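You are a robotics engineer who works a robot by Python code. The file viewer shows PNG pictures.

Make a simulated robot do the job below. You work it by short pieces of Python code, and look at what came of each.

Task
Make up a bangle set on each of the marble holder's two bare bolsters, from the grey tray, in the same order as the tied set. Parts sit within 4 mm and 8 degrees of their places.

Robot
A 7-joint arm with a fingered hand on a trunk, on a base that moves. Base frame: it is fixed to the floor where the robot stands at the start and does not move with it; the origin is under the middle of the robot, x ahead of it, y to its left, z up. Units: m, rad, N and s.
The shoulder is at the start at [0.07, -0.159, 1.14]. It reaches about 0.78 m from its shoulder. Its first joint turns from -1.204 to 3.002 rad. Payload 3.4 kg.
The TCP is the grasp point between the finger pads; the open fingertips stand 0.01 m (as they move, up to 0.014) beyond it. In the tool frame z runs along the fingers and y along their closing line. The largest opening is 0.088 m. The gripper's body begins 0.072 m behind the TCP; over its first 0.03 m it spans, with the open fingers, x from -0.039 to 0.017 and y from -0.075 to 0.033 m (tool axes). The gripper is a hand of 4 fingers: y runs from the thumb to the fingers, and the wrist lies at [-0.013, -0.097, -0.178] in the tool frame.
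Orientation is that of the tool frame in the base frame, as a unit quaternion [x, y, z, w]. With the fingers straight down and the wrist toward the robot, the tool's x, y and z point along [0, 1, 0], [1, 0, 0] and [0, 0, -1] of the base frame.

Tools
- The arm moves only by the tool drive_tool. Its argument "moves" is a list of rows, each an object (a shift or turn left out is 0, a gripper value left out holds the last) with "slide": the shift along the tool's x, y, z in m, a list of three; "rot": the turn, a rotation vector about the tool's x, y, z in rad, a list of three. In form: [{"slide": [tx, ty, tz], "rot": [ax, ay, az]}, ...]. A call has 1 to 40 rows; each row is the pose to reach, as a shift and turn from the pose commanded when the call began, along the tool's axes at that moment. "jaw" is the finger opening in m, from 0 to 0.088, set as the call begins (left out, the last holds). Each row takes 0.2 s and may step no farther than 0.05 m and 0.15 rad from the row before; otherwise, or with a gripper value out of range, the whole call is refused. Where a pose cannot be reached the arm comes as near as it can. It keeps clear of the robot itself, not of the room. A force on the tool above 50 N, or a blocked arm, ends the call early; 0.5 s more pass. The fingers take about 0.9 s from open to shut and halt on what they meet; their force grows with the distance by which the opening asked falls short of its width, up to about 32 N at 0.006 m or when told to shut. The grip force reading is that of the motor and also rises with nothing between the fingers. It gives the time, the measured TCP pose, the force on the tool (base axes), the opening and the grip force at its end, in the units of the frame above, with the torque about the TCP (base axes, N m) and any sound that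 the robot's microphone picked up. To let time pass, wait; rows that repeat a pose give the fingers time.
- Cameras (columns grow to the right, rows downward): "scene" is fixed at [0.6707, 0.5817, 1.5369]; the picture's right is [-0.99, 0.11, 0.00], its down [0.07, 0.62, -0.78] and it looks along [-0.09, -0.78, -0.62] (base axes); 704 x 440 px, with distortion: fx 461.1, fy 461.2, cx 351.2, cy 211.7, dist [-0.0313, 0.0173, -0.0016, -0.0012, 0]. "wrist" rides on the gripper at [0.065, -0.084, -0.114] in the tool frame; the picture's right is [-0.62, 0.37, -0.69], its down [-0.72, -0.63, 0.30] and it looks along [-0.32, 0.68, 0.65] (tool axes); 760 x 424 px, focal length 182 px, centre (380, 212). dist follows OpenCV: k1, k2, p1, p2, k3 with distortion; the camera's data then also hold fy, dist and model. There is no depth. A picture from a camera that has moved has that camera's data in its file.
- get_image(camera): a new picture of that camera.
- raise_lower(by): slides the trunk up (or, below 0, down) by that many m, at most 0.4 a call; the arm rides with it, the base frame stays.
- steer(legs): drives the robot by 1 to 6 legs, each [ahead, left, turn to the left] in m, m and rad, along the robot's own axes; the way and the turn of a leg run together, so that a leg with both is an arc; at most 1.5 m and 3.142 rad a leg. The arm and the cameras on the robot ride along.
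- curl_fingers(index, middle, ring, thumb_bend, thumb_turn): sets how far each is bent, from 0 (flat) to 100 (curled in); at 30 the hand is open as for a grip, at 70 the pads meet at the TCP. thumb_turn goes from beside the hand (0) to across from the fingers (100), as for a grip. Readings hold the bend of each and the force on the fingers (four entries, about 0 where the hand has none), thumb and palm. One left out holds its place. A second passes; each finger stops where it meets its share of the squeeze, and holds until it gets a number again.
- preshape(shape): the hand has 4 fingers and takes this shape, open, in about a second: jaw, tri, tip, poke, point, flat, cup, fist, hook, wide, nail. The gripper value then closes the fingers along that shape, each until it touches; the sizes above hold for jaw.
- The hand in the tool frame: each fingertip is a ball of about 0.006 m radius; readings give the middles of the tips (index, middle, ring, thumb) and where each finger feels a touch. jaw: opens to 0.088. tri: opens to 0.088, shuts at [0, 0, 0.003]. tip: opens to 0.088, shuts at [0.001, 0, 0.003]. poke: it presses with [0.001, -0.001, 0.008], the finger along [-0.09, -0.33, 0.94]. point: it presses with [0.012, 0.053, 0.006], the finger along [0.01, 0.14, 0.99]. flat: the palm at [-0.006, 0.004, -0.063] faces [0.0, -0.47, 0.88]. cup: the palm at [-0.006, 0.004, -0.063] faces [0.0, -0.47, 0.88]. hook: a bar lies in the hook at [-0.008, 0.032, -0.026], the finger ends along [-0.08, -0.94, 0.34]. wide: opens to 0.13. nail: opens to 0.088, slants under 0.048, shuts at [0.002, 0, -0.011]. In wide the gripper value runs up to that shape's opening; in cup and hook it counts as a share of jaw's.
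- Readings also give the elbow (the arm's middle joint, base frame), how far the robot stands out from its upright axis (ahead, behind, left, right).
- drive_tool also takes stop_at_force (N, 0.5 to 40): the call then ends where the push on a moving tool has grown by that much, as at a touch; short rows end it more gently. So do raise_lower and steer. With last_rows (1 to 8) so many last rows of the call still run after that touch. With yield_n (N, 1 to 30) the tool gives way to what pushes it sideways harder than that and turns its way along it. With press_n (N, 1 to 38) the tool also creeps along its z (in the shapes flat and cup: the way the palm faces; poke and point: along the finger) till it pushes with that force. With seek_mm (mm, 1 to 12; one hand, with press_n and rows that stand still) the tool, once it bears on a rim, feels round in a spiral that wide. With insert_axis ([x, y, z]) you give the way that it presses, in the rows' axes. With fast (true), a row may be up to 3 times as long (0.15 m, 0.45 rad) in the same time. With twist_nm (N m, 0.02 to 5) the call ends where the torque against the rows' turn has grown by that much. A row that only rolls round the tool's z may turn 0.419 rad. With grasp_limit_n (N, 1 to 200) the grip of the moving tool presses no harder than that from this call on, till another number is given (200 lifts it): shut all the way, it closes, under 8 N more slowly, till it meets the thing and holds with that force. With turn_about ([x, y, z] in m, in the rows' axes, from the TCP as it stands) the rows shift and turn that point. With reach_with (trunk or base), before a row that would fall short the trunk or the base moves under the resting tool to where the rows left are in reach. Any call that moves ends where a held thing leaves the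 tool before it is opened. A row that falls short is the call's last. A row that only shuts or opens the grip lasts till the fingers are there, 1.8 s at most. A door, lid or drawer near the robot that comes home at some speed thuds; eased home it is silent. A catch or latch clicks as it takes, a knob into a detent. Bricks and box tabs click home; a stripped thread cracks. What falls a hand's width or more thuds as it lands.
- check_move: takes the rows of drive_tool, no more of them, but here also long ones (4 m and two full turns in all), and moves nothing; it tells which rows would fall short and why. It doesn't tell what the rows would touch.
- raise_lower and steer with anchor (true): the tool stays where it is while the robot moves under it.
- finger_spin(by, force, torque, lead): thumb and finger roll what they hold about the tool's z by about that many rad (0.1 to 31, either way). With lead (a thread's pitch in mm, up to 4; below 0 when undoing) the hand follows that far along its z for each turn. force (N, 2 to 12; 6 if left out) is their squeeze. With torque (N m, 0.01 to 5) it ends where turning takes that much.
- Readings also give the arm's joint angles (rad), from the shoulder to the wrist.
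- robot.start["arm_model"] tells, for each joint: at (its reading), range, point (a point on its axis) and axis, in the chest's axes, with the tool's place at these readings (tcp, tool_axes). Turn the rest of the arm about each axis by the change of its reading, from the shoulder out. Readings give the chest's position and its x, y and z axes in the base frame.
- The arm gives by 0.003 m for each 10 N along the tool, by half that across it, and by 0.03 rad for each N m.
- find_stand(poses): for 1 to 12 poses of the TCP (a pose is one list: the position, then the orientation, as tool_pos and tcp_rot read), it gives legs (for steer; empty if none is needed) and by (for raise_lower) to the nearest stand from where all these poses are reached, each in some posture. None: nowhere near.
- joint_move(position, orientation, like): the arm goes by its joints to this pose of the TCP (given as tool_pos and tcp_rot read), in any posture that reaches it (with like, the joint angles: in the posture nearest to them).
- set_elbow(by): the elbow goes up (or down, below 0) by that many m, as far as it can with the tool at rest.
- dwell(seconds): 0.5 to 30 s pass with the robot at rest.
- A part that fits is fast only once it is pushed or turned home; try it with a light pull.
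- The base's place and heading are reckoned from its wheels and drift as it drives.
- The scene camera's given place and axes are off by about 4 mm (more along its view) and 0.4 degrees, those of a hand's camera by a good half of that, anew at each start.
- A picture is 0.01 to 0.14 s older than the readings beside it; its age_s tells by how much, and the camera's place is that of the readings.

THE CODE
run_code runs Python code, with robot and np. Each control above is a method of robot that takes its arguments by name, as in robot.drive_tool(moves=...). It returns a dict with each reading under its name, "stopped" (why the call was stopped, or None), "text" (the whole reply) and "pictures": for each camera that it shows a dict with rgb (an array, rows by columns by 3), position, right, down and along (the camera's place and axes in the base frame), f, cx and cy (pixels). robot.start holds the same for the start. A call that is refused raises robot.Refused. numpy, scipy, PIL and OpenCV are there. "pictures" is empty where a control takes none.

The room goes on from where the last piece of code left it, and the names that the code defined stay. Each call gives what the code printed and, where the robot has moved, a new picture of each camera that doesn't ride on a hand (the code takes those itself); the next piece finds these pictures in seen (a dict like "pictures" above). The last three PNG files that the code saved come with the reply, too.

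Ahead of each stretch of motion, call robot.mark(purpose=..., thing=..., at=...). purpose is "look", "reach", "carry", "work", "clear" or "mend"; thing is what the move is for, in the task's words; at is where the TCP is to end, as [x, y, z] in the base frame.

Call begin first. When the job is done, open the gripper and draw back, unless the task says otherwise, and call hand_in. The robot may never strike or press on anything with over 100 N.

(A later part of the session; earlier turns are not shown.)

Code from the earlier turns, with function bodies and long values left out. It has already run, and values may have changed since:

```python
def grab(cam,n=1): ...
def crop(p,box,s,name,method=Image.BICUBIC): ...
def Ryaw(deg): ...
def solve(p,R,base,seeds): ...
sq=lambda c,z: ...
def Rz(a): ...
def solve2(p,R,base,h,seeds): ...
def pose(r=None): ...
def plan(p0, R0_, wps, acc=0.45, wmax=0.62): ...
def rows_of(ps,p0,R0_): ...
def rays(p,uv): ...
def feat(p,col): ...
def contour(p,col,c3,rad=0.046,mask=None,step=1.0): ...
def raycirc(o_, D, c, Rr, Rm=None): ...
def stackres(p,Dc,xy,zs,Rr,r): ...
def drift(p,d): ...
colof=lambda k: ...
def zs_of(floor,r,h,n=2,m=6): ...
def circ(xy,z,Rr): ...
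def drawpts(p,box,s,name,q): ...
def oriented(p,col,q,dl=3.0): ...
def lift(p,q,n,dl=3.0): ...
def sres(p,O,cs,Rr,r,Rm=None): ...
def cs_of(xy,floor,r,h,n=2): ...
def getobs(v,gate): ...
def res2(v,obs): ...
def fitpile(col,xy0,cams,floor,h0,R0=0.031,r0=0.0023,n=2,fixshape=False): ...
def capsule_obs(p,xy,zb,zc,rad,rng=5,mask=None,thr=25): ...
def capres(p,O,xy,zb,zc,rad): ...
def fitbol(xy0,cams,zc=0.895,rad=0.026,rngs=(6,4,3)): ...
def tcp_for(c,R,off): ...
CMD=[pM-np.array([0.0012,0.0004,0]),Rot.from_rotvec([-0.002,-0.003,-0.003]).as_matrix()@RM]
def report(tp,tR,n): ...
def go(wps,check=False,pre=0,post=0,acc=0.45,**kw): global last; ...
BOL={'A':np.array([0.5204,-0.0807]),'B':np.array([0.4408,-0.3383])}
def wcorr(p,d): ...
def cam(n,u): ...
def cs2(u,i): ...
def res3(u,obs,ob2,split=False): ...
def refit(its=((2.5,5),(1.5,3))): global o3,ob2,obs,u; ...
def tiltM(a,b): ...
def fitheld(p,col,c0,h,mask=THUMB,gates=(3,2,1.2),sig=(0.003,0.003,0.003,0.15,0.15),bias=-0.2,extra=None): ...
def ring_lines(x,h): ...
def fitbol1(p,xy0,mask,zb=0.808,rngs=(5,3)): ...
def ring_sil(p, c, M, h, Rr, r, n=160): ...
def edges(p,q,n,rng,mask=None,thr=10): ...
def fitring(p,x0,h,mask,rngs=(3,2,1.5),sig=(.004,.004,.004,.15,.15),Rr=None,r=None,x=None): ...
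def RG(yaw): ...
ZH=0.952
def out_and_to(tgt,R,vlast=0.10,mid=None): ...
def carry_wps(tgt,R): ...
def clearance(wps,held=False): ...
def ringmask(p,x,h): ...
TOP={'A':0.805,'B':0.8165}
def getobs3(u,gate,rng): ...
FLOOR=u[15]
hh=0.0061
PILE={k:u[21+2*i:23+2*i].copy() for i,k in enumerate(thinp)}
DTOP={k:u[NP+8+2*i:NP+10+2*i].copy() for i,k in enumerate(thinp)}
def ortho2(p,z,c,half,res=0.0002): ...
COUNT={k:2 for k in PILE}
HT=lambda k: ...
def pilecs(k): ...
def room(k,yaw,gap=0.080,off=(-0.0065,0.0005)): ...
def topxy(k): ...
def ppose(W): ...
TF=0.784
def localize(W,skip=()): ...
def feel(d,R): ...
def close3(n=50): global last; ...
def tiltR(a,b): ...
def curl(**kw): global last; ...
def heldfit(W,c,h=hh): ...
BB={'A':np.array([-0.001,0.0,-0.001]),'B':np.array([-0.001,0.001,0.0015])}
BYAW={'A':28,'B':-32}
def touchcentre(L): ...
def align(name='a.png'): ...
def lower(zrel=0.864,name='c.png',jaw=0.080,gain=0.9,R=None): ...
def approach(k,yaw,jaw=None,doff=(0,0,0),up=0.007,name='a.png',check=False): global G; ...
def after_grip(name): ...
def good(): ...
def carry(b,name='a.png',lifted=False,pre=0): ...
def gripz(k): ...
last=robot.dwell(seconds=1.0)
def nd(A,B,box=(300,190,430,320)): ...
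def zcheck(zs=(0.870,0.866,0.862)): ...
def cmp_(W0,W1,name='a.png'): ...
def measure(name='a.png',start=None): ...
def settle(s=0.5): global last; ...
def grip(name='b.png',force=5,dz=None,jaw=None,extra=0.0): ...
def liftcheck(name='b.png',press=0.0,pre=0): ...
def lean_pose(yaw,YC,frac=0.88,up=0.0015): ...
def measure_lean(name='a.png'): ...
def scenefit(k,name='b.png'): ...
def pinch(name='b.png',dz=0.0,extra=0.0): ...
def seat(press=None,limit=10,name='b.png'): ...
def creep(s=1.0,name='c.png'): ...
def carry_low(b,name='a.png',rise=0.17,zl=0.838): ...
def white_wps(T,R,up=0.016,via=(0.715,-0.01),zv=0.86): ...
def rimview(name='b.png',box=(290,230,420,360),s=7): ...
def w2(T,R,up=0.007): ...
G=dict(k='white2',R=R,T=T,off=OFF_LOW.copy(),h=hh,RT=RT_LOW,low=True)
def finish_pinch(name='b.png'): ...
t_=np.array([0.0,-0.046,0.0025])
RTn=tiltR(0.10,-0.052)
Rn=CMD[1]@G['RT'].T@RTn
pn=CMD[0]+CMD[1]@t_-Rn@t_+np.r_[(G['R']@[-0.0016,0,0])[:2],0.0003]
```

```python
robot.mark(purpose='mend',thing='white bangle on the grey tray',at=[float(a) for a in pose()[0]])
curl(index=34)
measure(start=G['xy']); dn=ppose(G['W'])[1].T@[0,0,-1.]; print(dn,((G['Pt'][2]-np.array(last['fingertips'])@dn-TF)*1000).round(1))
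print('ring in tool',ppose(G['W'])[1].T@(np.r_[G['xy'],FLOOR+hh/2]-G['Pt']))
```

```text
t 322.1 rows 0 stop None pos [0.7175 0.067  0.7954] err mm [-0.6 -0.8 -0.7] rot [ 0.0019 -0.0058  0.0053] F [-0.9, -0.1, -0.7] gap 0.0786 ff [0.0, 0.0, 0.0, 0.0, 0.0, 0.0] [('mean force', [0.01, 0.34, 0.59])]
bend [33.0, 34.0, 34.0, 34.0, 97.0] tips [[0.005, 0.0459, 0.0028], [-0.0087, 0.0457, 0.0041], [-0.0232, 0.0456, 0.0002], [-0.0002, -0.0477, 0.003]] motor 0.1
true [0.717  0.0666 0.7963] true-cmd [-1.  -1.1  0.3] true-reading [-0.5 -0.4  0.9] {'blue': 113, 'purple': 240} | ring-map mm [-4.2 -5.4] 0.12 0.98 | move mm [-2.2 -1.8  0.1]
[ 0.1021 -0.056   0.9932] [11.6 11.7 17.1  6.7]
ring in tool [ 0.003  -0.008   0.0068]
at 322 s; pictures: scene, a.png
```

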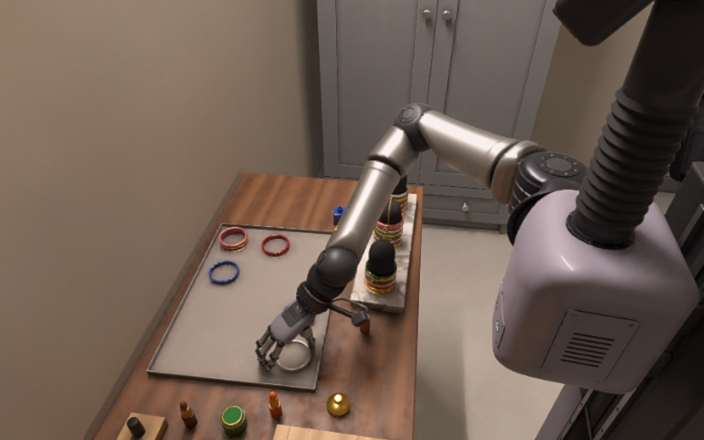

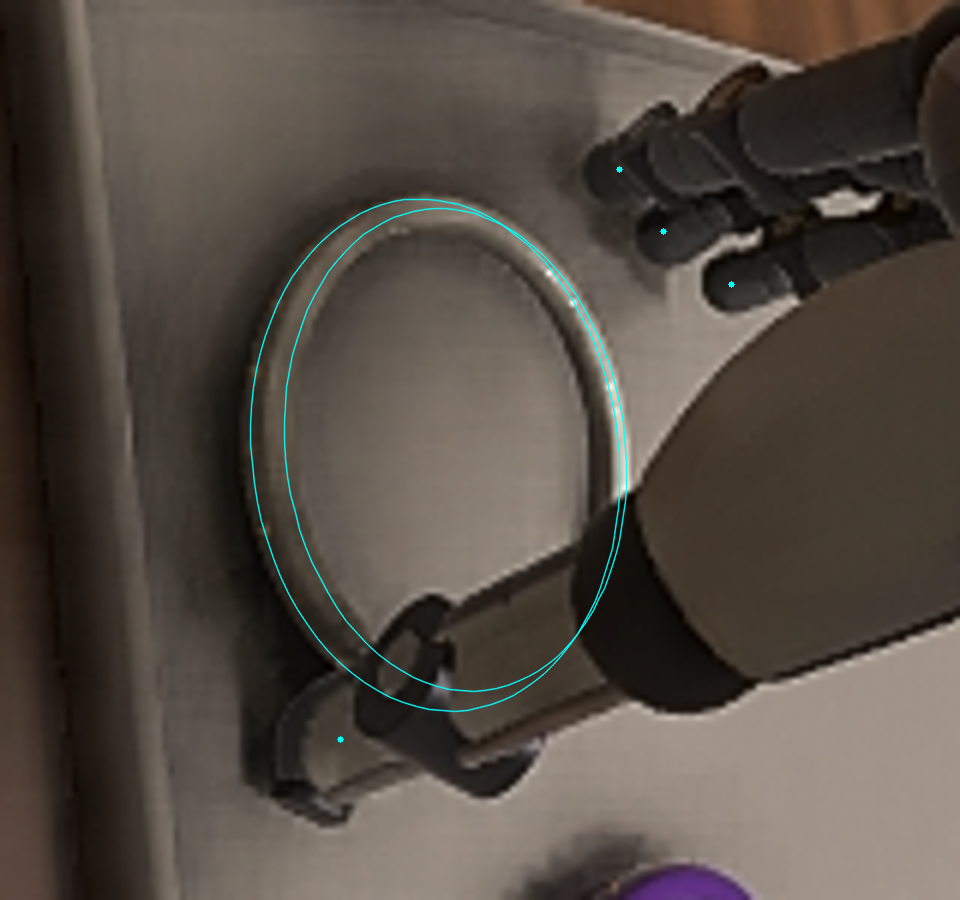

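```python
go([(CMD[0]+np.r_[(G['R']@[0,0.0006,0])[:2],-0.0005],CMD[1],0.02,0)],grasp_limit_n=10)
curl(index=60)
if touchcentre(last) is not None: after_grip('b.png')
else: crop(grab('wrist',3),(300,190,430,320),5,'b.png')
```

```text
t 322.3 rows 1 stop None pos [0.7176 0.067  0.7954] err mm [-1.  -1.1 -0.2] rot [ 0.0019 -0.0058  0.0053] F [0.0, -0.4, 0.2] gap 0.0788 ff [0.0, 0.0, 0.1, 0.0, 0.0, 0.0] []
t 323.8 rows 0 stop None pos [0.7178 0.067  0.7949] err mm [-0.8 -1.1 -0.7] rot [ 0.0018 -0.0058  0.007 ] F [0.4, -0.5, 0.8] gap 0.0632 ff [0.4, 0.0, 0.1, 0.0, 0.6, 0.0] [('mean force', [0.09, -0.11, 0.29]), ('touch', [[0.0051, 0.0256, 0.006], None, None, [0.0012, -0.0443, 0.0041]])]
bend [45.0, 34.0, 34.0, 33.0, 97.0] tips [[0.0055, 0.0297, 0.0067], [-0.0087, 0.0457, 0.0041], [-0.0232, 0.0456, 0.0002], [-0.0002, -0.0477, 0.003]] motor 0.6
true [0.7173 0.0666 0.7958] tip centres above floor mm [ 6.2 11.2 16.5  6.2] contact below centre mm [-0.5, None, None, 1.0] ring in tool [ 0.0035 -0.0097  0.0061]
at 324 s; pictures: scene, b.png
```

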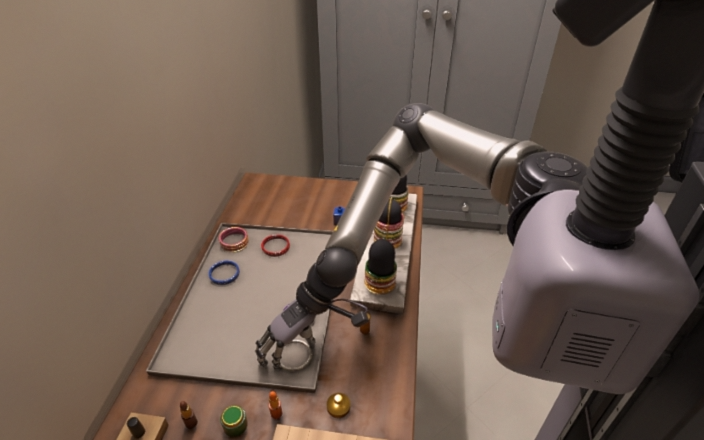

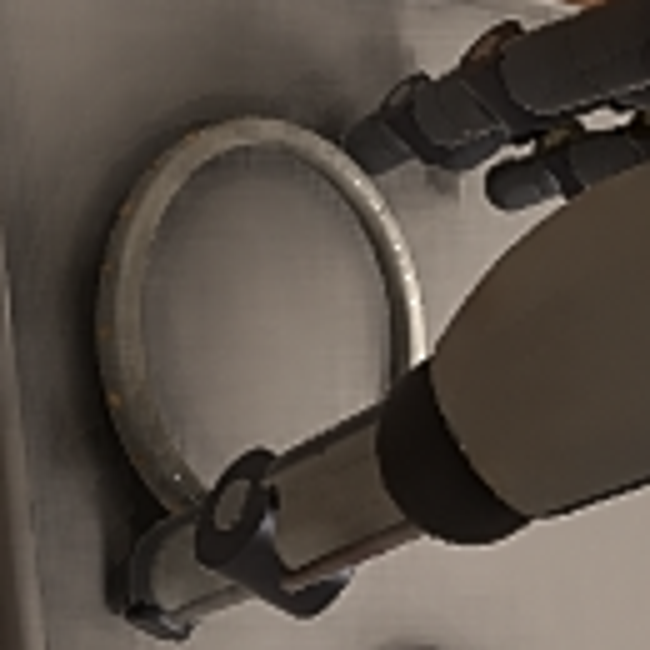

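```python
go([(CMD[0]+[0,0,-0.0012],CMD[1],0.02,0)],grasp_limit_n=24); print(last['fingertips'],last['bend'])
if touchcentre(last) is not None: after_grip('b.png')
else: crop(grab('wrist',3),(300,190,430,320),5,'b.png')
```

```text
t 324.6 rows 1 stop None pos [0.7168 0.0669 0.7945] err mm [-1.8 -1.2  0.1] rot [ 0.0008 -0.0075  0.0053] F [-0.3, 0.4, 2.9] gap 0.0613 ff [4.1, 0.0, 0.0, 0.0, 2.0, 0.0] [('touch', [[0.0055, 0.0259, 0.0088], None, None, [0.0012, -0.0454, 0.0021]])]
[[0.0043, 0.0259, 0.0063], [-0.0087, 0.0457, 0.0041], [-0.0232, 0.0456, 0.0002], [0.0003, -0.05, 0.0012]] [49.0, 34.0, 34.0, 31.0, 97.0]
true [0.7173 0.0669 0.7958] tip centres above floor mm [ 6.6 11.2 16.6  7.6] contact below centre mm [2.6, None, None, 0.7] ring in tool [ 0.0037 -0.0101  0.006 ]
at 325 s; pictures: scene, b.png
```

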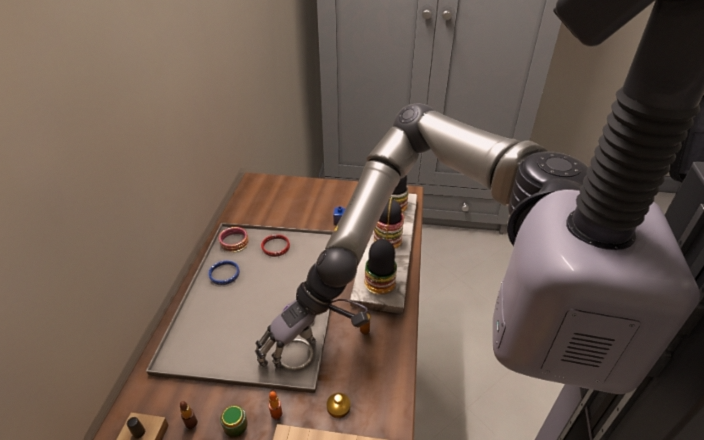

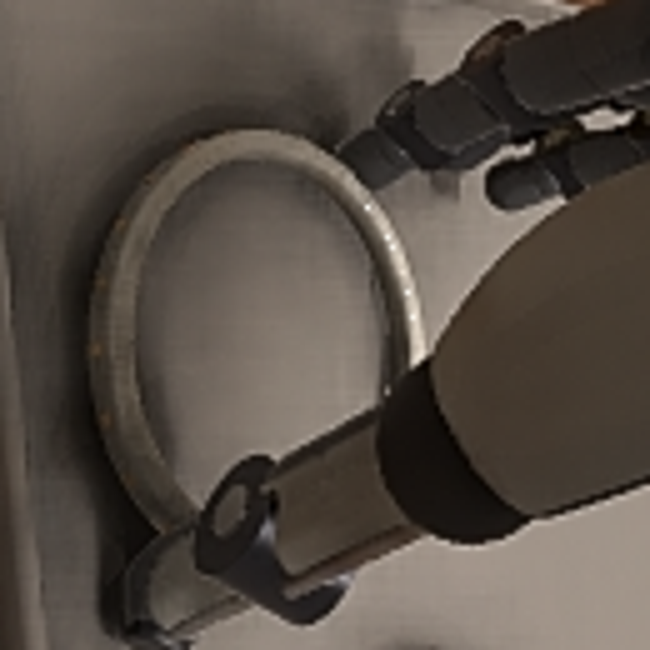

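```python
seat(press=0.0008,limit=13)
```

```text
b now -0.058 want -0.081 height 7.1 press 0.8
t 325.3 rows 1 stop None pos [0.717  0.0671 0.7944] err mm [-1.5 -0.9  0.6] rot [ 0.0036 -0.0054  0.0026] F [-0.1, -0.6, 2.3] gap 0.0616 ff [1.8, 0.1, 0.0, 0.0, 3.0, 0.0] [('touch', [[0.0039, 0.0222, 0.0065], None, None, [0.0003, -0.0455, 0.0021]])]
[[0.0043, 0.0259, 0.0063], [-0.0087, 0.0457, 0.0041], [-0.0232, 0.0456, 0.0002], [0.0003, -0.05, 0.0012]] [49.0, 34.0, 34.0, 29.0, 98.0]
true [0.7174 0.0669 0.7956] tip centres above floor mm [ 6.9 11.9 17.2  6.5] contact below centre mm [0.4, None, None, 0.5] ring in tool [ 0.0029 -0.012   0.0056]
at 325 s; pictures: scene, b.png
```

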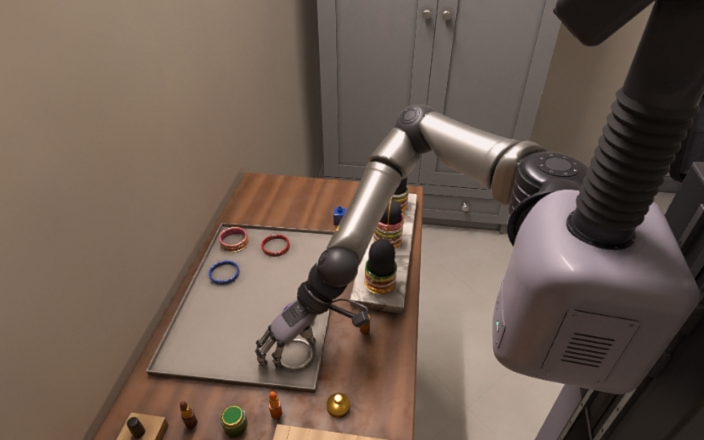

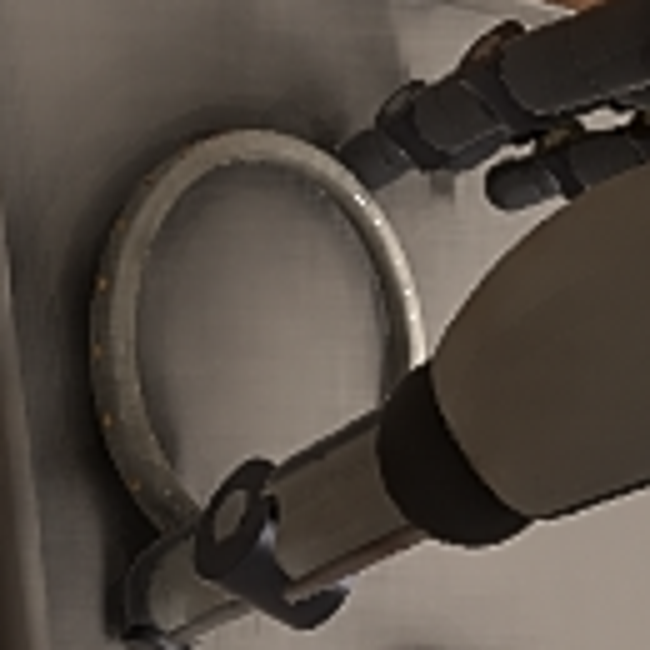

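```python
ok=liftcheck('b.png'); print(ok)
if touchcentre(last) is not None: creep()
```

```text
t 326.6 rows 3 stop None pos [0.7182 0.0678 0.8061] err mm [-0.3 -0.2  0.3] rot [ 0.0053 -0.0064  0.0028] F [-1.1, -0.4, -1.1] gap 0.061 ff [2.0, 0.0, 0.0, 0.0, 1.8, 0.0] [('touch', [[0.0037, 0.0219, 0.006], None, None, [0.0009, -0.0452, 0.0023]])]
[[0.0043, 0.0259, 0.0063], [-0.0087, 0.0457, 0.0041], [-0.0232, 0.0456, 0.0002], [0.0003, -0.05, 0.0012]] [49.0, 34.0, 34.0, 30.0, 98.0] below [-0.0, None, None, 0.8]
held (array([ 0.003 , -0.013 ,  0.0048]), array([ 0.039, -0.017]), 0.12, 0.98) tip centres above top edge mm (index, thumb) [-1.3, 0.7]
[  2.9 -13.4   3.8] [ 0.013 -0.003] 0.11 0.96
[  3.  -13.1   4.6] [ 0.038 -0.016] 0.12 0.98
True
settled 327.6 [2.0, 0.0, 0.1, 0.0, 1.9, 0.1] [[0.0042, 0.0222, 0.0065], None, None, [0.001, -0.0448, 0.0027]] [0.0043, 0.0259, 0.0063] [0.0003, -0.05, 0.0012]
(array([ 0.003 , -0.013 ,  0.0047]), array([ 0.038, -0.017]), 0.12, 0.98)
(array([ 0.003 , -0.013 ,  0.0046]), array([ 0.037, -0.016]), 0.11, 0.99) 0.061 0.0613
at 328 s; pictures: scene, b.png, a.png, c.png
```

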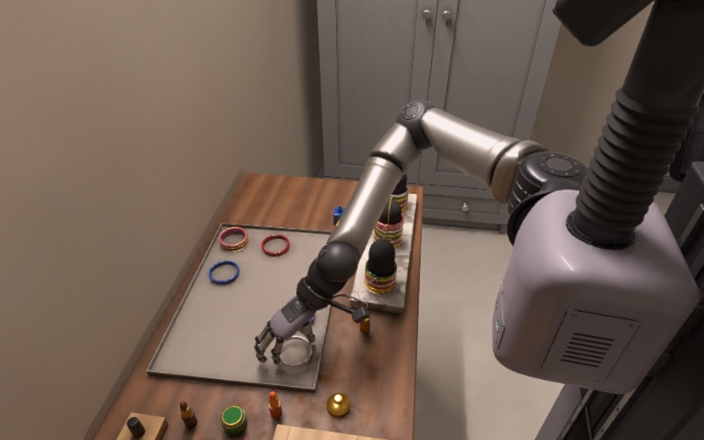

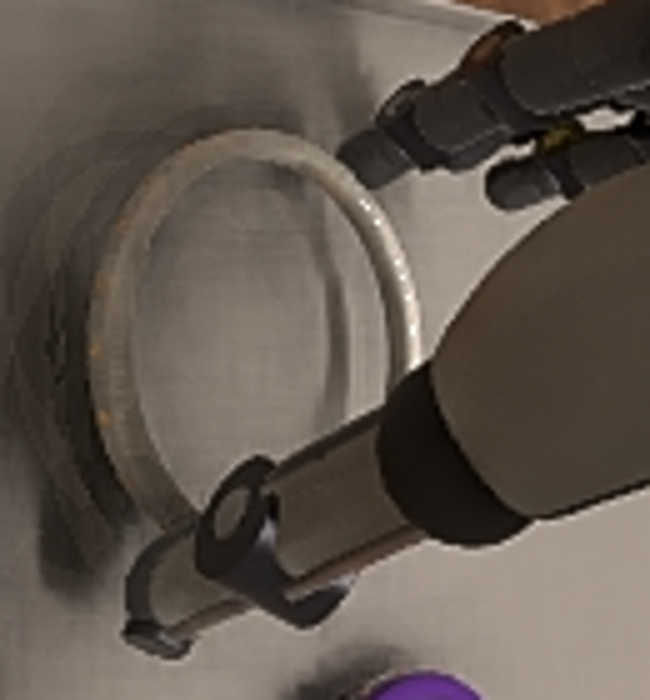

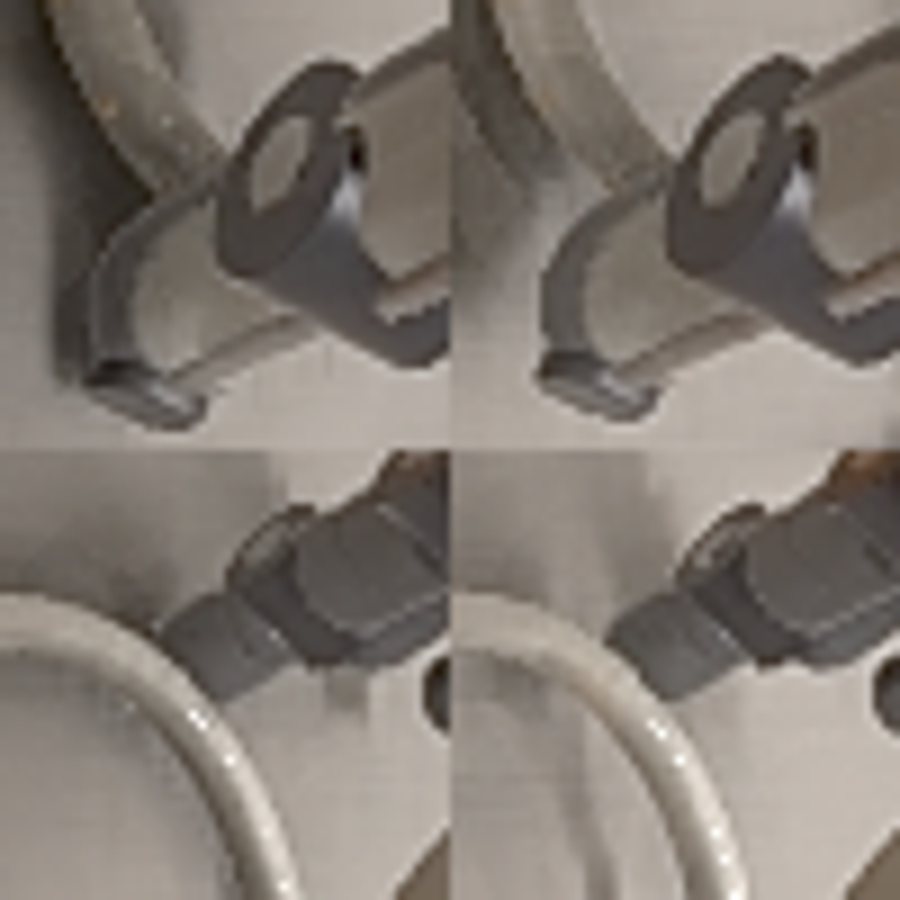

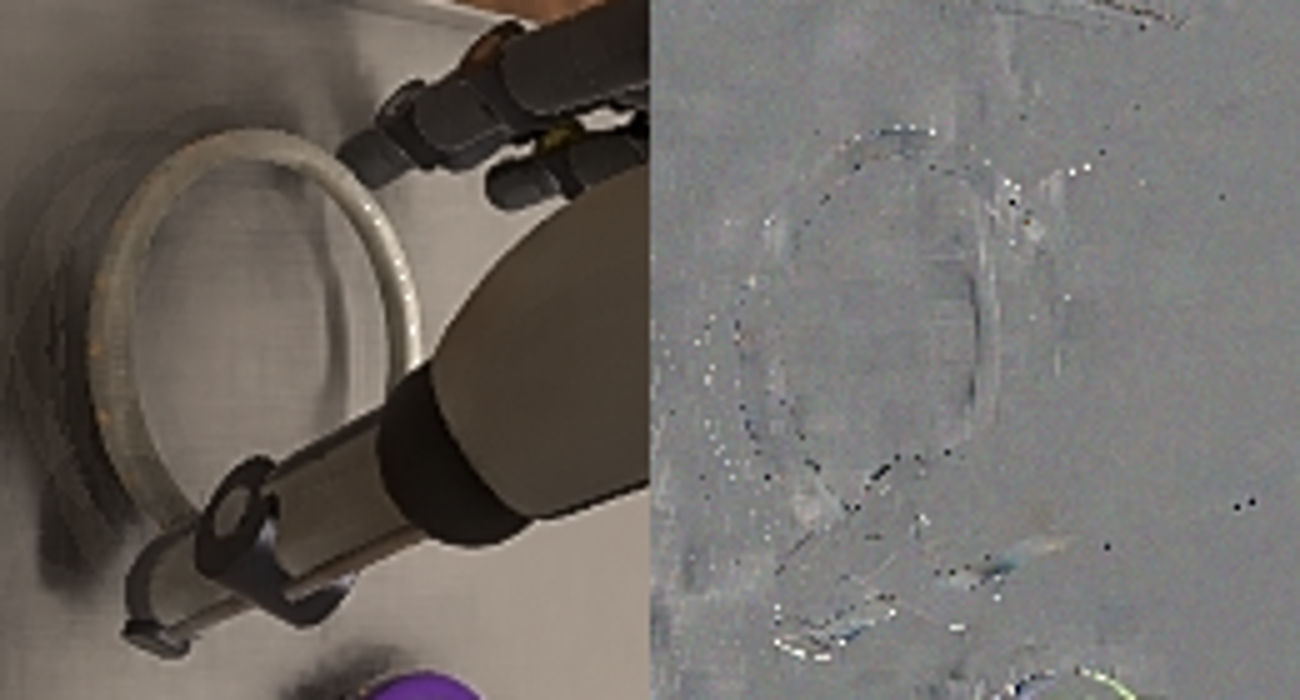

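```python
G['c']=np.array([0.0028,-0.012,0.006]); b='A'; G['b']=b; BB['A']=np.array([-0.0003,-0.0022,-0.0012])
R=Ryaw(BYAW[b])@G['RT']; tgt=tcp_for([*BOL[b],0.919],R,G['c'])-BB[b]; p=CMD[0]
WP=[(p+[0,-0.005,0.028],CMD[1],0.07,0.02),([0.69,-0.04,0.85],R,0.17,0.05),([0.618,-0.078,ZH],R,0.19,0.04),([*tgt[:2],ZH],R,0.17,0.018),(tgt,R,0.08,0)]
print(clearance(WP,True),clearance(WP[:-1],True))
rows=rows_of(plan(CMD[0],CMD[1],WP,acc=0.35),CMD[0],CMD[1]); txt=robot.check_move(moves=rows)['text']; print(txt)
if txt.startswith('every row') and min(clearance(WP[:-1],True).values())>=12:
    robot.mark(purpose='carry',thing='white bangle to the left bolster',at=[float(tgt[0]),float(tgt[1]),0.872])
    go(WP,acc=0.35)
    if not last['stopped'] and max(last['finger forces'])>0.6:
        COUNT['white2']-=1; align('a.png')
```

```text
{'A': 0, 'B': 212, 'M': 80} {'A': 21, 'B': 216, 'M': 89}
every row is in reach
fingertips at the last pose, as now bent (base frame): [[0.552, -0.062, 0.921], [0.576, -0.064, 0.926], [0.582, -0.076, 0.931], [0.487, -0.102, 0.921]]
t 331.6 rows 13 stop None pos [ 0.5305 -0.0782  0.9254] err mm [-1.  -2.8 -1.9] rot [ 0.006  -0.0046  0.0072] F [0.9, -0.4, -1.1] gap 0.0609 ff [2.0, 0.1, 0.0, 0.0, 1.8, 0.0] [('touch', [[0.0035, 0.0224, 0.0062], None, None, [0.0006, -0.0453, 0.003]])]
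ring tool [ 0.0031 -0.0134  0.004 ] tilt [ 0.04 -0.01] touch c [ 0.0026 -0.0113] fit 0.16 0.97 | bolster [ 0.5203 -0.0817  0.8916] 23 | bolster-ring mm [2.7 0.1] bias [-1.5 -1.9 -1.6]
at 332 s; pictures: scene, a.png
```

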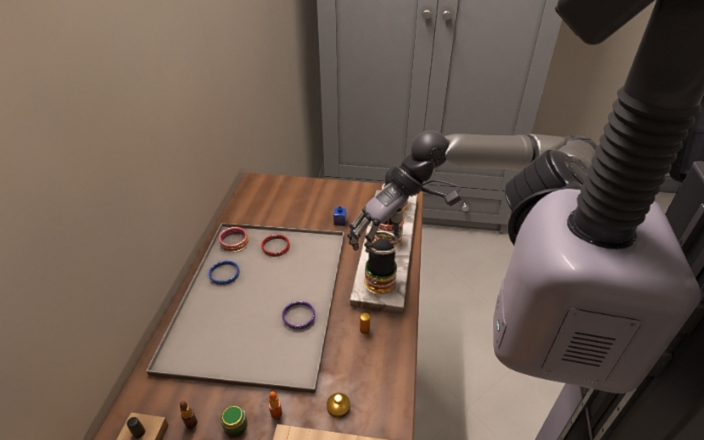

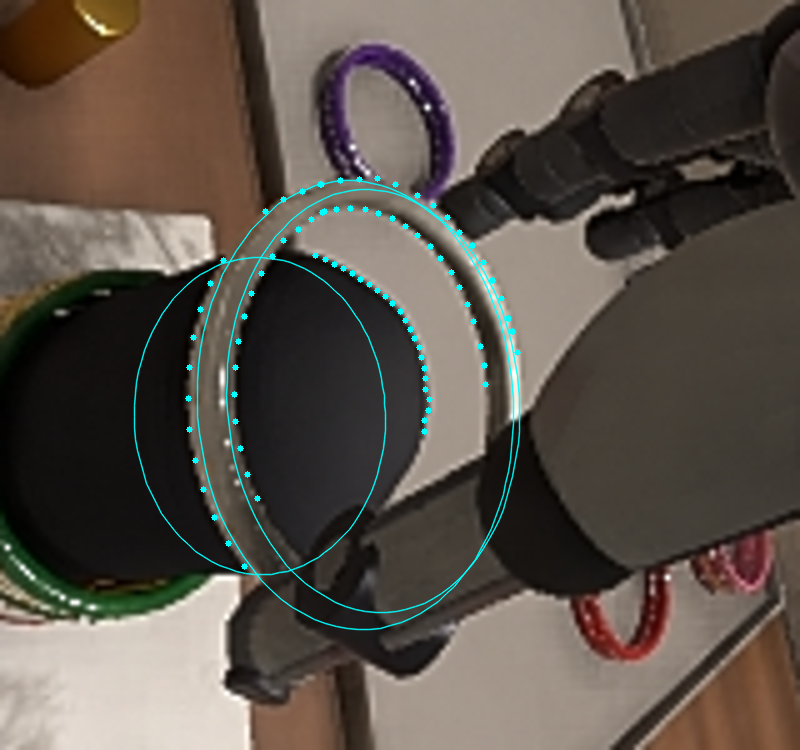

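```python
G['dal']=np.array([0.0006,0.0001])
print(lower(0.872,jaw=0.087,gain=0.9)); print(TOP)
for y in (28,20):
    G0=G; approach('red1',y,check=True); G=G0
```

```text
t 333.4 rows 6 stop None pos [ 0.5312 -0.0774  0.8721] err mm [-0.8 -2.1 -1.5] rot [ 0.006  -0.0046  0.0072] F [-1.4, -0.6, 1.3] gap 0.0615 ff [1.4, 0.1, 0.1, 0.0, 3.6, 0.0] [('touch', [[0.0046, 0.0208, 0.0056], None, None, [0.0009, -0.0367, -0.0214]])]
low: bolster-ring mm [0.2 1. ] 5 z 0.8722
t 335.2 rows 1 stop None pos [ 0.5314 -0.0773  0.8716] err mm [-0.6 -2.  -2. ] rot [ 0.006  -0.0046  0.0072] F [-1.9, -1.1, -0.1] gap 0.083 ff [0.0, 0.0, 0.0, 0.0, 1.5, 0.0] [('mean force', [-0.8, -0.39, 0.53]), ('touch', [None, None, None, [0.0012, -0.0371, -0.0236]])]
True
{'A': 0.8592, 'B': 0.8592}
room [48 35 22 26] clear {'A': -1, 'B': 174, 'M': 76}
14 every row is in reach
fingertips at the last pose, as now bent (base frame): [[0.782, -0.205, 0.796], [0.788, -0.217, 0.793], [0.796, -0.229, 0.796], [0.696, -0.257, 0.795]]
room [42 30 18 32] clear {'A': -1, 'B': 168, 'M': 76}
14 every row is in reach
fingertips at the last pose, as now bent (base frame): [[0.786, -0.211, 0.796], [0.791, -0.223, 0.793], [0.797, -0.236, 0.796], [0.694, -0.25, 0.795]]
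at 335 s; pictures: scene, c.png
```

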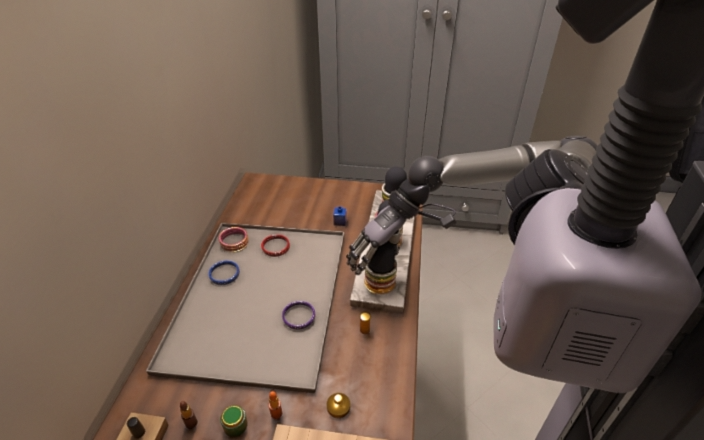

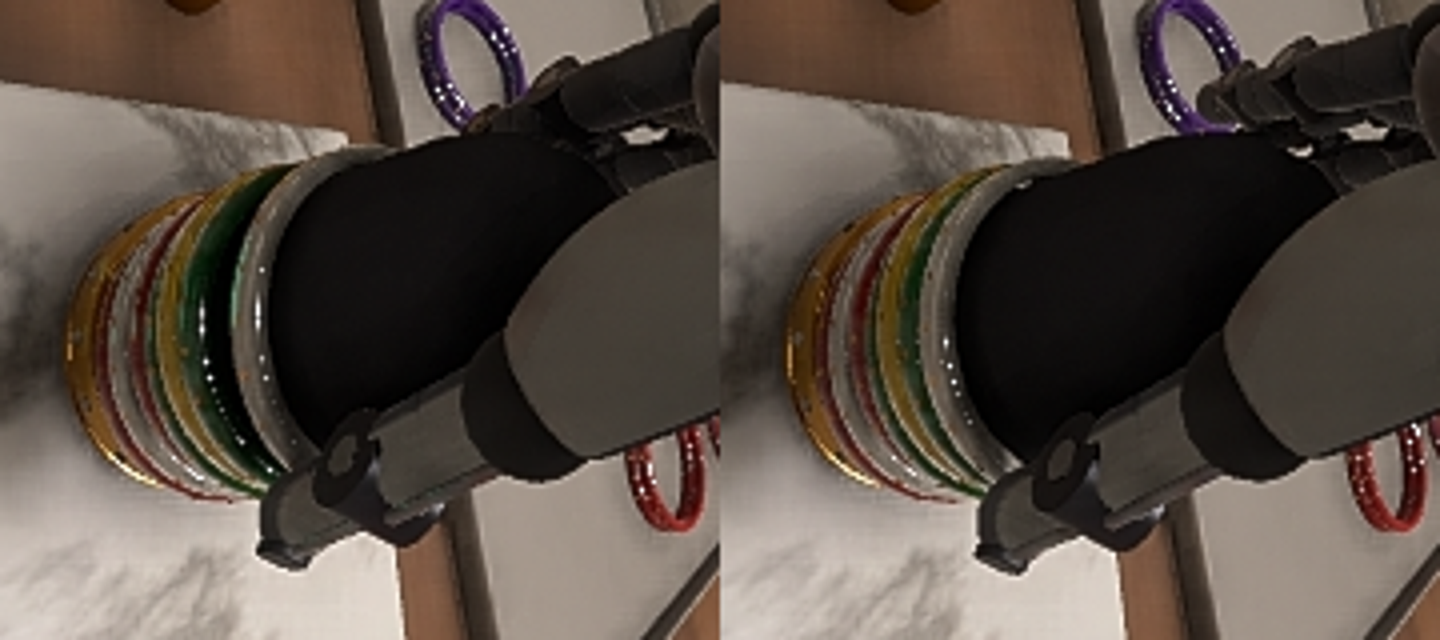

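```python
BIAS=np.array([0.0,-0.001,-0.0005])
approach('red1',26,doff=(0,-0.0015,0),up=0.008); print(last['fingertips'],last['elbow'])
```

```text
room [46 33 20 28] clear {'A': -1, 'B': 173, 'M': 76}
t 339.0 rows 13 stop None pos [ 0.7427 -0.2335  0.806 ] err mm [ 2.  -1.5 -0.2] rot [ 0.0028 -0.0069  0.0073] F [-0.5, -0.3, -0.3] gap 0.0868 ff [0.1, 0.0, 0.0, 0.0, 0.0, 0.0] []
true [ 0.743  -0.2323  0.8059] true-cmd [ 2.3 -0.3 -0.3] true-reading [ 0.3  1.2 -0.1] {'red1': 134, 'blue': 101, 'purple': 250} | ring-map mm [-0.7 -0.2] 0.26 0.83 | move mm [-2.9 -0.9 -8.2]
[[0.0047, 0.0484, 0.0022], [-0.0091, 0.0498, 0.0041], [-0.0231, 0.0498, -0.0001], [0.0004, -0.0496, 0.0012]] [0.4402, -0.1619, 1.1073]
at 339 s; pictures: scene, a.png
```

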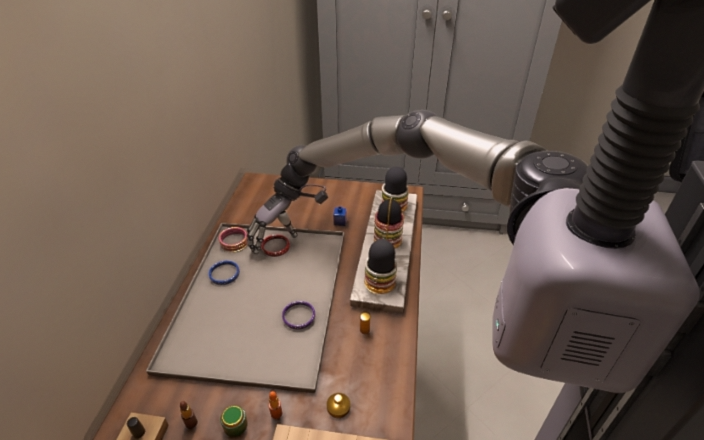

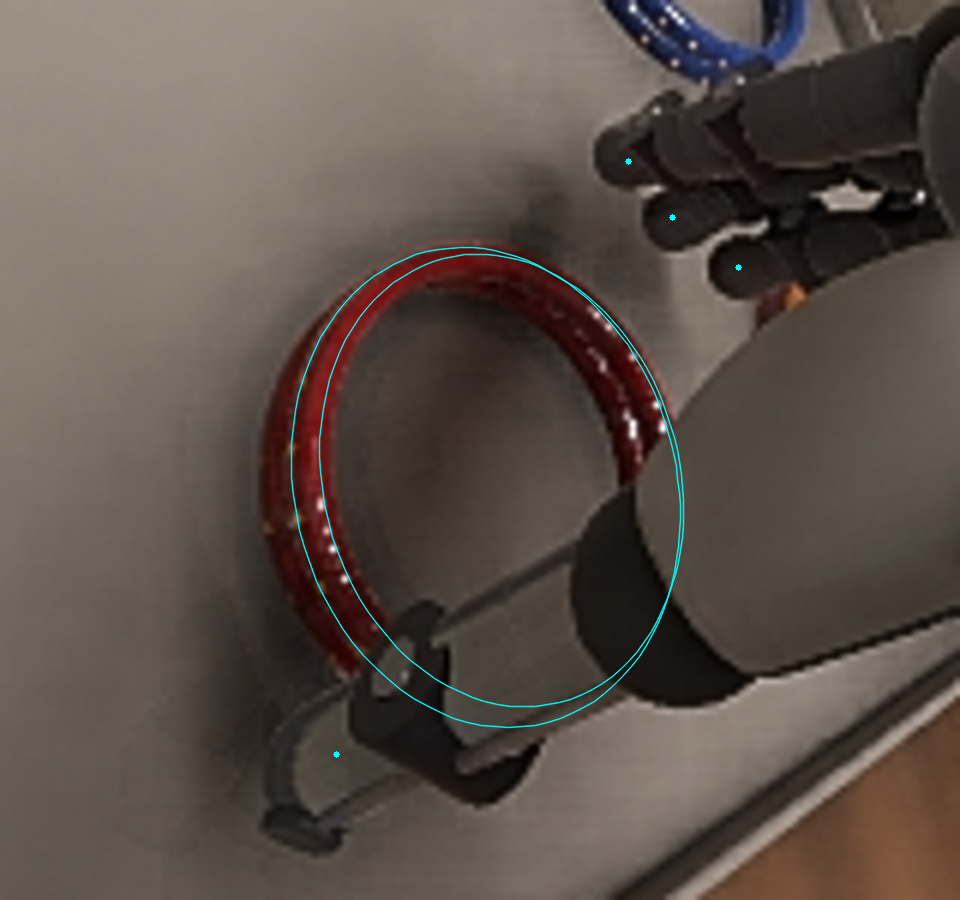

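```python
grip(jaw=0.080,dz=-0.0003)
```

```text
t 339.9 rows 2 stop None pos [ 0.7387 -0.2346  0.7968] err mm [ 0.9 -1.8 -0.9] rot [ 0.0038 -0.0052  0.0057] F [0.3, -0.3, 0.4] gap 0.0813 ff [0.1, 0.1, 0.1, 0.0, 0.0, 0.0] []
t 341.6 rows 1 stop None pos [ 0.7386 -0.2346  0.7966] err mm [ 0.8 -1.8 -1.1] rot [ 0.0027 -0.0068  0.0056] F [0.1, -0.4, 0.1] gap 0.064 ff [0.1, 3.1, 0.4, 0.0, 3.5, 0.0] [('mean force', [-0.16, -0.16, -0.04]), ('touch', [None, [-0.009, 0.0353, 0.0035], [-0.0221, 0.0326, 0.0001], [-0.001, -0.031, 0.0032]])]
[[0.0046, 0.0408, 0.0037], [-0.0097, 0.0391, 0.0026], [-0.0232, 0.037, 0.0003], [-0.0002, -0.0351, 0.0029]] 4.9
true [ 0.7396 -0.2328  0.7971] tip centres above floor mm [10.7 10.4 11.5  9.4] contact below centre mm [None, 0.9, -0.2, 0.3] ring in tool [-0.008   0.0014  0.0014]
at 342 s; pictures: scene, b.png
```

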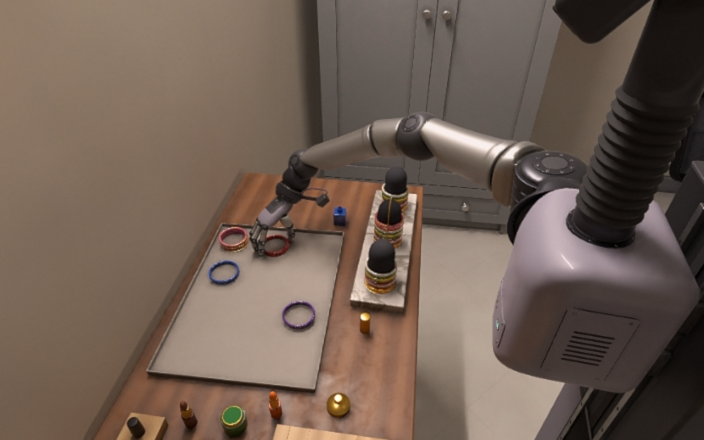

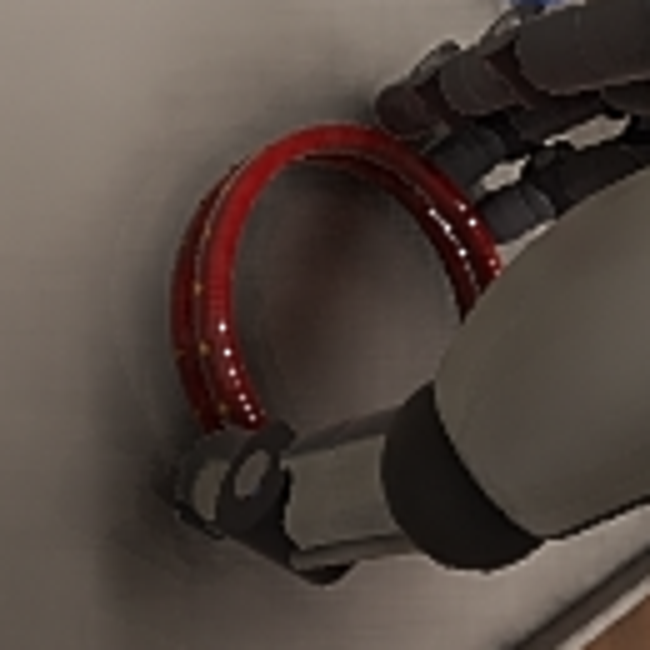

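```python
def carry(b,name='a.png',lifted=False,pre=0,zc=0.919,**kw):
    k=G['k']; R=Ryaw(BYAW[b])@G['RT']; G['b']=b
    tgt=tcp_for([*BOL[b],zc],R,G['c'])-BB[b]
    WP=carry_wps(tgt,R)[1 if lifted else 0:]; print('clear',clearance(WP,True))
    robot.mark(purpose='carry',thing=colof(k)+' bangle to the '+{'A':'left','B':'right'}[b]+' bolster',at=[float(tgt[0]),float(tgt[1]),0.87])
    go(WP,pre=pre,**kw)
    if last['stopped'] or max(last['finger forces'])<0.8: print('LOST?'); return False
    COUNT[k]-=1; align(name); return True
G['c']=np.array([-0.009,0.001,0.0022])
ok=carry('A',pre=1,jaw=0.0,grasp_limit_n=7.5)
```

```text
clear {'A': 3, 'B': 169, 'M': 74}
t 345.6 rows 13 stop None pos [ 0.5149 -0.0759  0.9221] err mm [-0.9 -4.1 -1.3] rot [ 0.0044 -0.0066  0.0057] F [0.0, 0.0, -0.1] gap 0.0616 ff [0.0, 5.0, 1.3, 0.0, 6.4, 0.0] [('touch', [None, [-0.008, 0.0341, 0.0036], [-0.0228, 0.0327, -0.0004], [-0.0021, -0.0308, 0.0021]])]
ring tool [-0.0093  0.0012  0.0026] tilt [ 0.02 -0.01] touch c [-0.0104  0.0014] fit 0.26 0.81 | bolster [ 0.5212 -0.0798  0.8918] 16 | bolster-ring mm [-0.8  0.8] bias [-0.6 -2.7 -1.8]
at 346 s; pictures: scene, a.png
```

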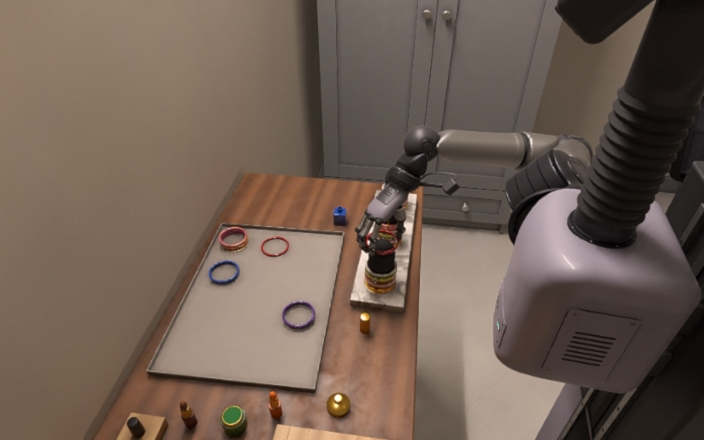

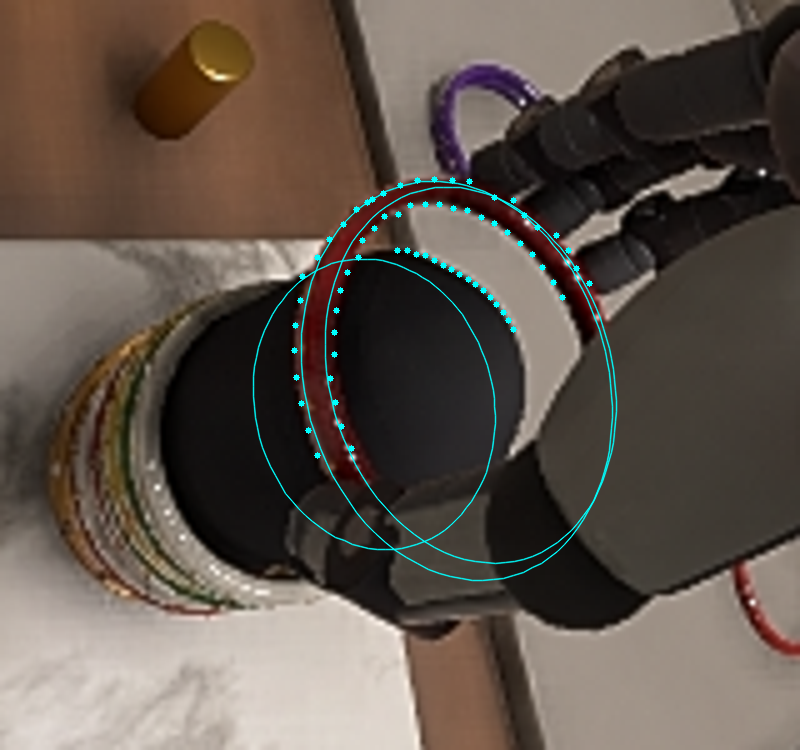

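```python
print(lower(0.8678,jaw=0.080,gain=0.7)); print(TOP)
xy=scenefit('red1')
for y in (10,0,-15,-32):
    G0=G; approach('red1',y,check=True); G=G0
```

```text
t 347.2 rows 6 stop None pos [ 0.5141 -0.0741  0.867 ] err mm [-1.2 -2.9 -2.6] rot [ 0.0044 -0.0066  0.0057] F [-0.2, -1.0, -0.9] gap 0.0621 ff [0.0, 5.0, 1.2, 0.1, 6.1, 0.1] [('touch', [None, [-0.0079, 0.0347, 0.0028], [-0.0232, 0.0318, -0.0001], [-0.0008, -0.0311, 0.0022]])]
low: bolster-ring mm [-1.7 -0.9] 0 z 0.8676
t 348.7 rows 1 stop None pos [ 0.514  -0.0742  0.8669] err mm [-1.3 -3.  -2.7] rot [ 0.0044 -0.0066  0.0057] F [-0.5, 0.5, 0.5] gap 0.0809 ff [0.0, 0.1, 0.1, 0.0, 0.0, 0.0] [('mean force', [0.0, 0.06, 0.01])]
True
{'A': 0.8653, 'B': 0.8592}
red1 [ 0.7439 -0.2367] vs map mm [2.1 2.7] 0.12 0.97
room [22 13  5 32] clear {'A': 12, 'B': 161, 'M': 73}
15 every row is in reach
fingertips at the last pose, as now bent (base frame): [[0.79, -0.229, 0.794], [0.795, -0.242, 0.797], [0.798, -0.256, 0.801], [0.702, -0.25, 0.79]]
room [16 10  8 39] clear {'A': 12, 'B': 167, 'M': 74}
15 every row is in reach
fingertips at the last pose, as now bent (base frame): [[0.791, -0.237, 0.794], [0.794, -0.251, 0.797], [0.794, -0.265, 0.801], [0.701, -0.243, 0.79]]
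room [12 13 18 50] clear {'A': 12, 'B': 180, 'M': 76}
16 every row is in reach
fingertips at the last pose, as now bent (base frame): [[0.79, -0.249, 0.794], [0.789, -0.263, 0.797], [0.785, -0.278, 0.801], [0.702, -0.232, 0.79]]
room [15 23 10 62] clear {'A': 12, 'B': 180, 'M': 77}
18 every row is in reach
fingertips at the last pose, as now bent (base frame): [[0.785, -0.263, 0.794], [0.78, -0.276, 0.797], [0.772, -0.288, 0.801], [0.706, -0.22, 0.791]]
at 349 s; pictures: scene, c.png
```

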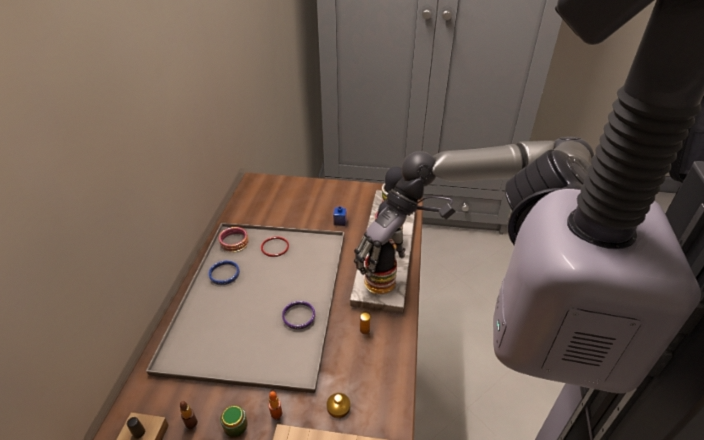

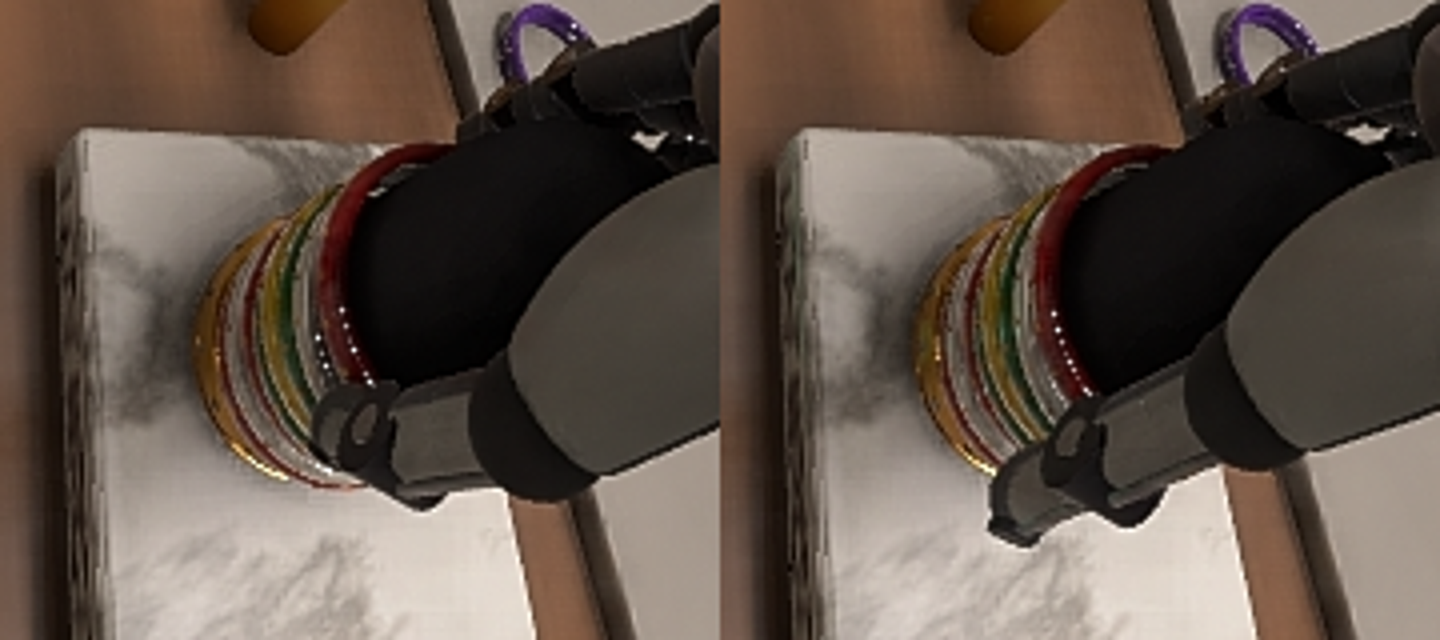

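```python
PILE['red1']=np.array([0.7442,-0.2382]); DTOP['red1']=np.zeros(2); RT_LOW=tiltR(0.10,-0.066); BIAS=np.array([0.001,-0.0005,-0.0003])
approach('red1',-22,up=0.008); print(last['fingertips'],last['bend'],last['elbow'])
```

```text
room [10 14 19 56] clear {'A': 12, 'B': 180, 'M': 77}
t 353.4 rows 16 stop None pos [ 0.7483 -0.2429  0.8024] err mm [ 1.8 -0.8 -2.4] rot [ 0.0037 -0.0017  0.0049] F [0.7, -0.9, 0.3] gap 0.0804 ff [0.1, 0.1, 0.0, 0.0, 0.0, 0.0] []
true [ 0.7492 -0.2424  0.8024] true-cmd [ 2.7 -0.3 -2.4] true-reading [0.9 0.5 0. ] {'blue': 224} | ring-map mm [ 0.1 -0.3] 0.19 0.9 | move mm [-1.6 -0.4 -5.9]
[[0.0054, 0.0417, 0.0045], [-0.0087, 0.0467, 0.0026], [-0.0235, 0.0465, 0.0001], [-0.0001, -0.0474, 0.0017]] [35.0, 34.0, 34.0, 34.0, 98.0] [0.4144, -0.1793, 1.1503]
at 353 s; pictures: scene, a.png
```

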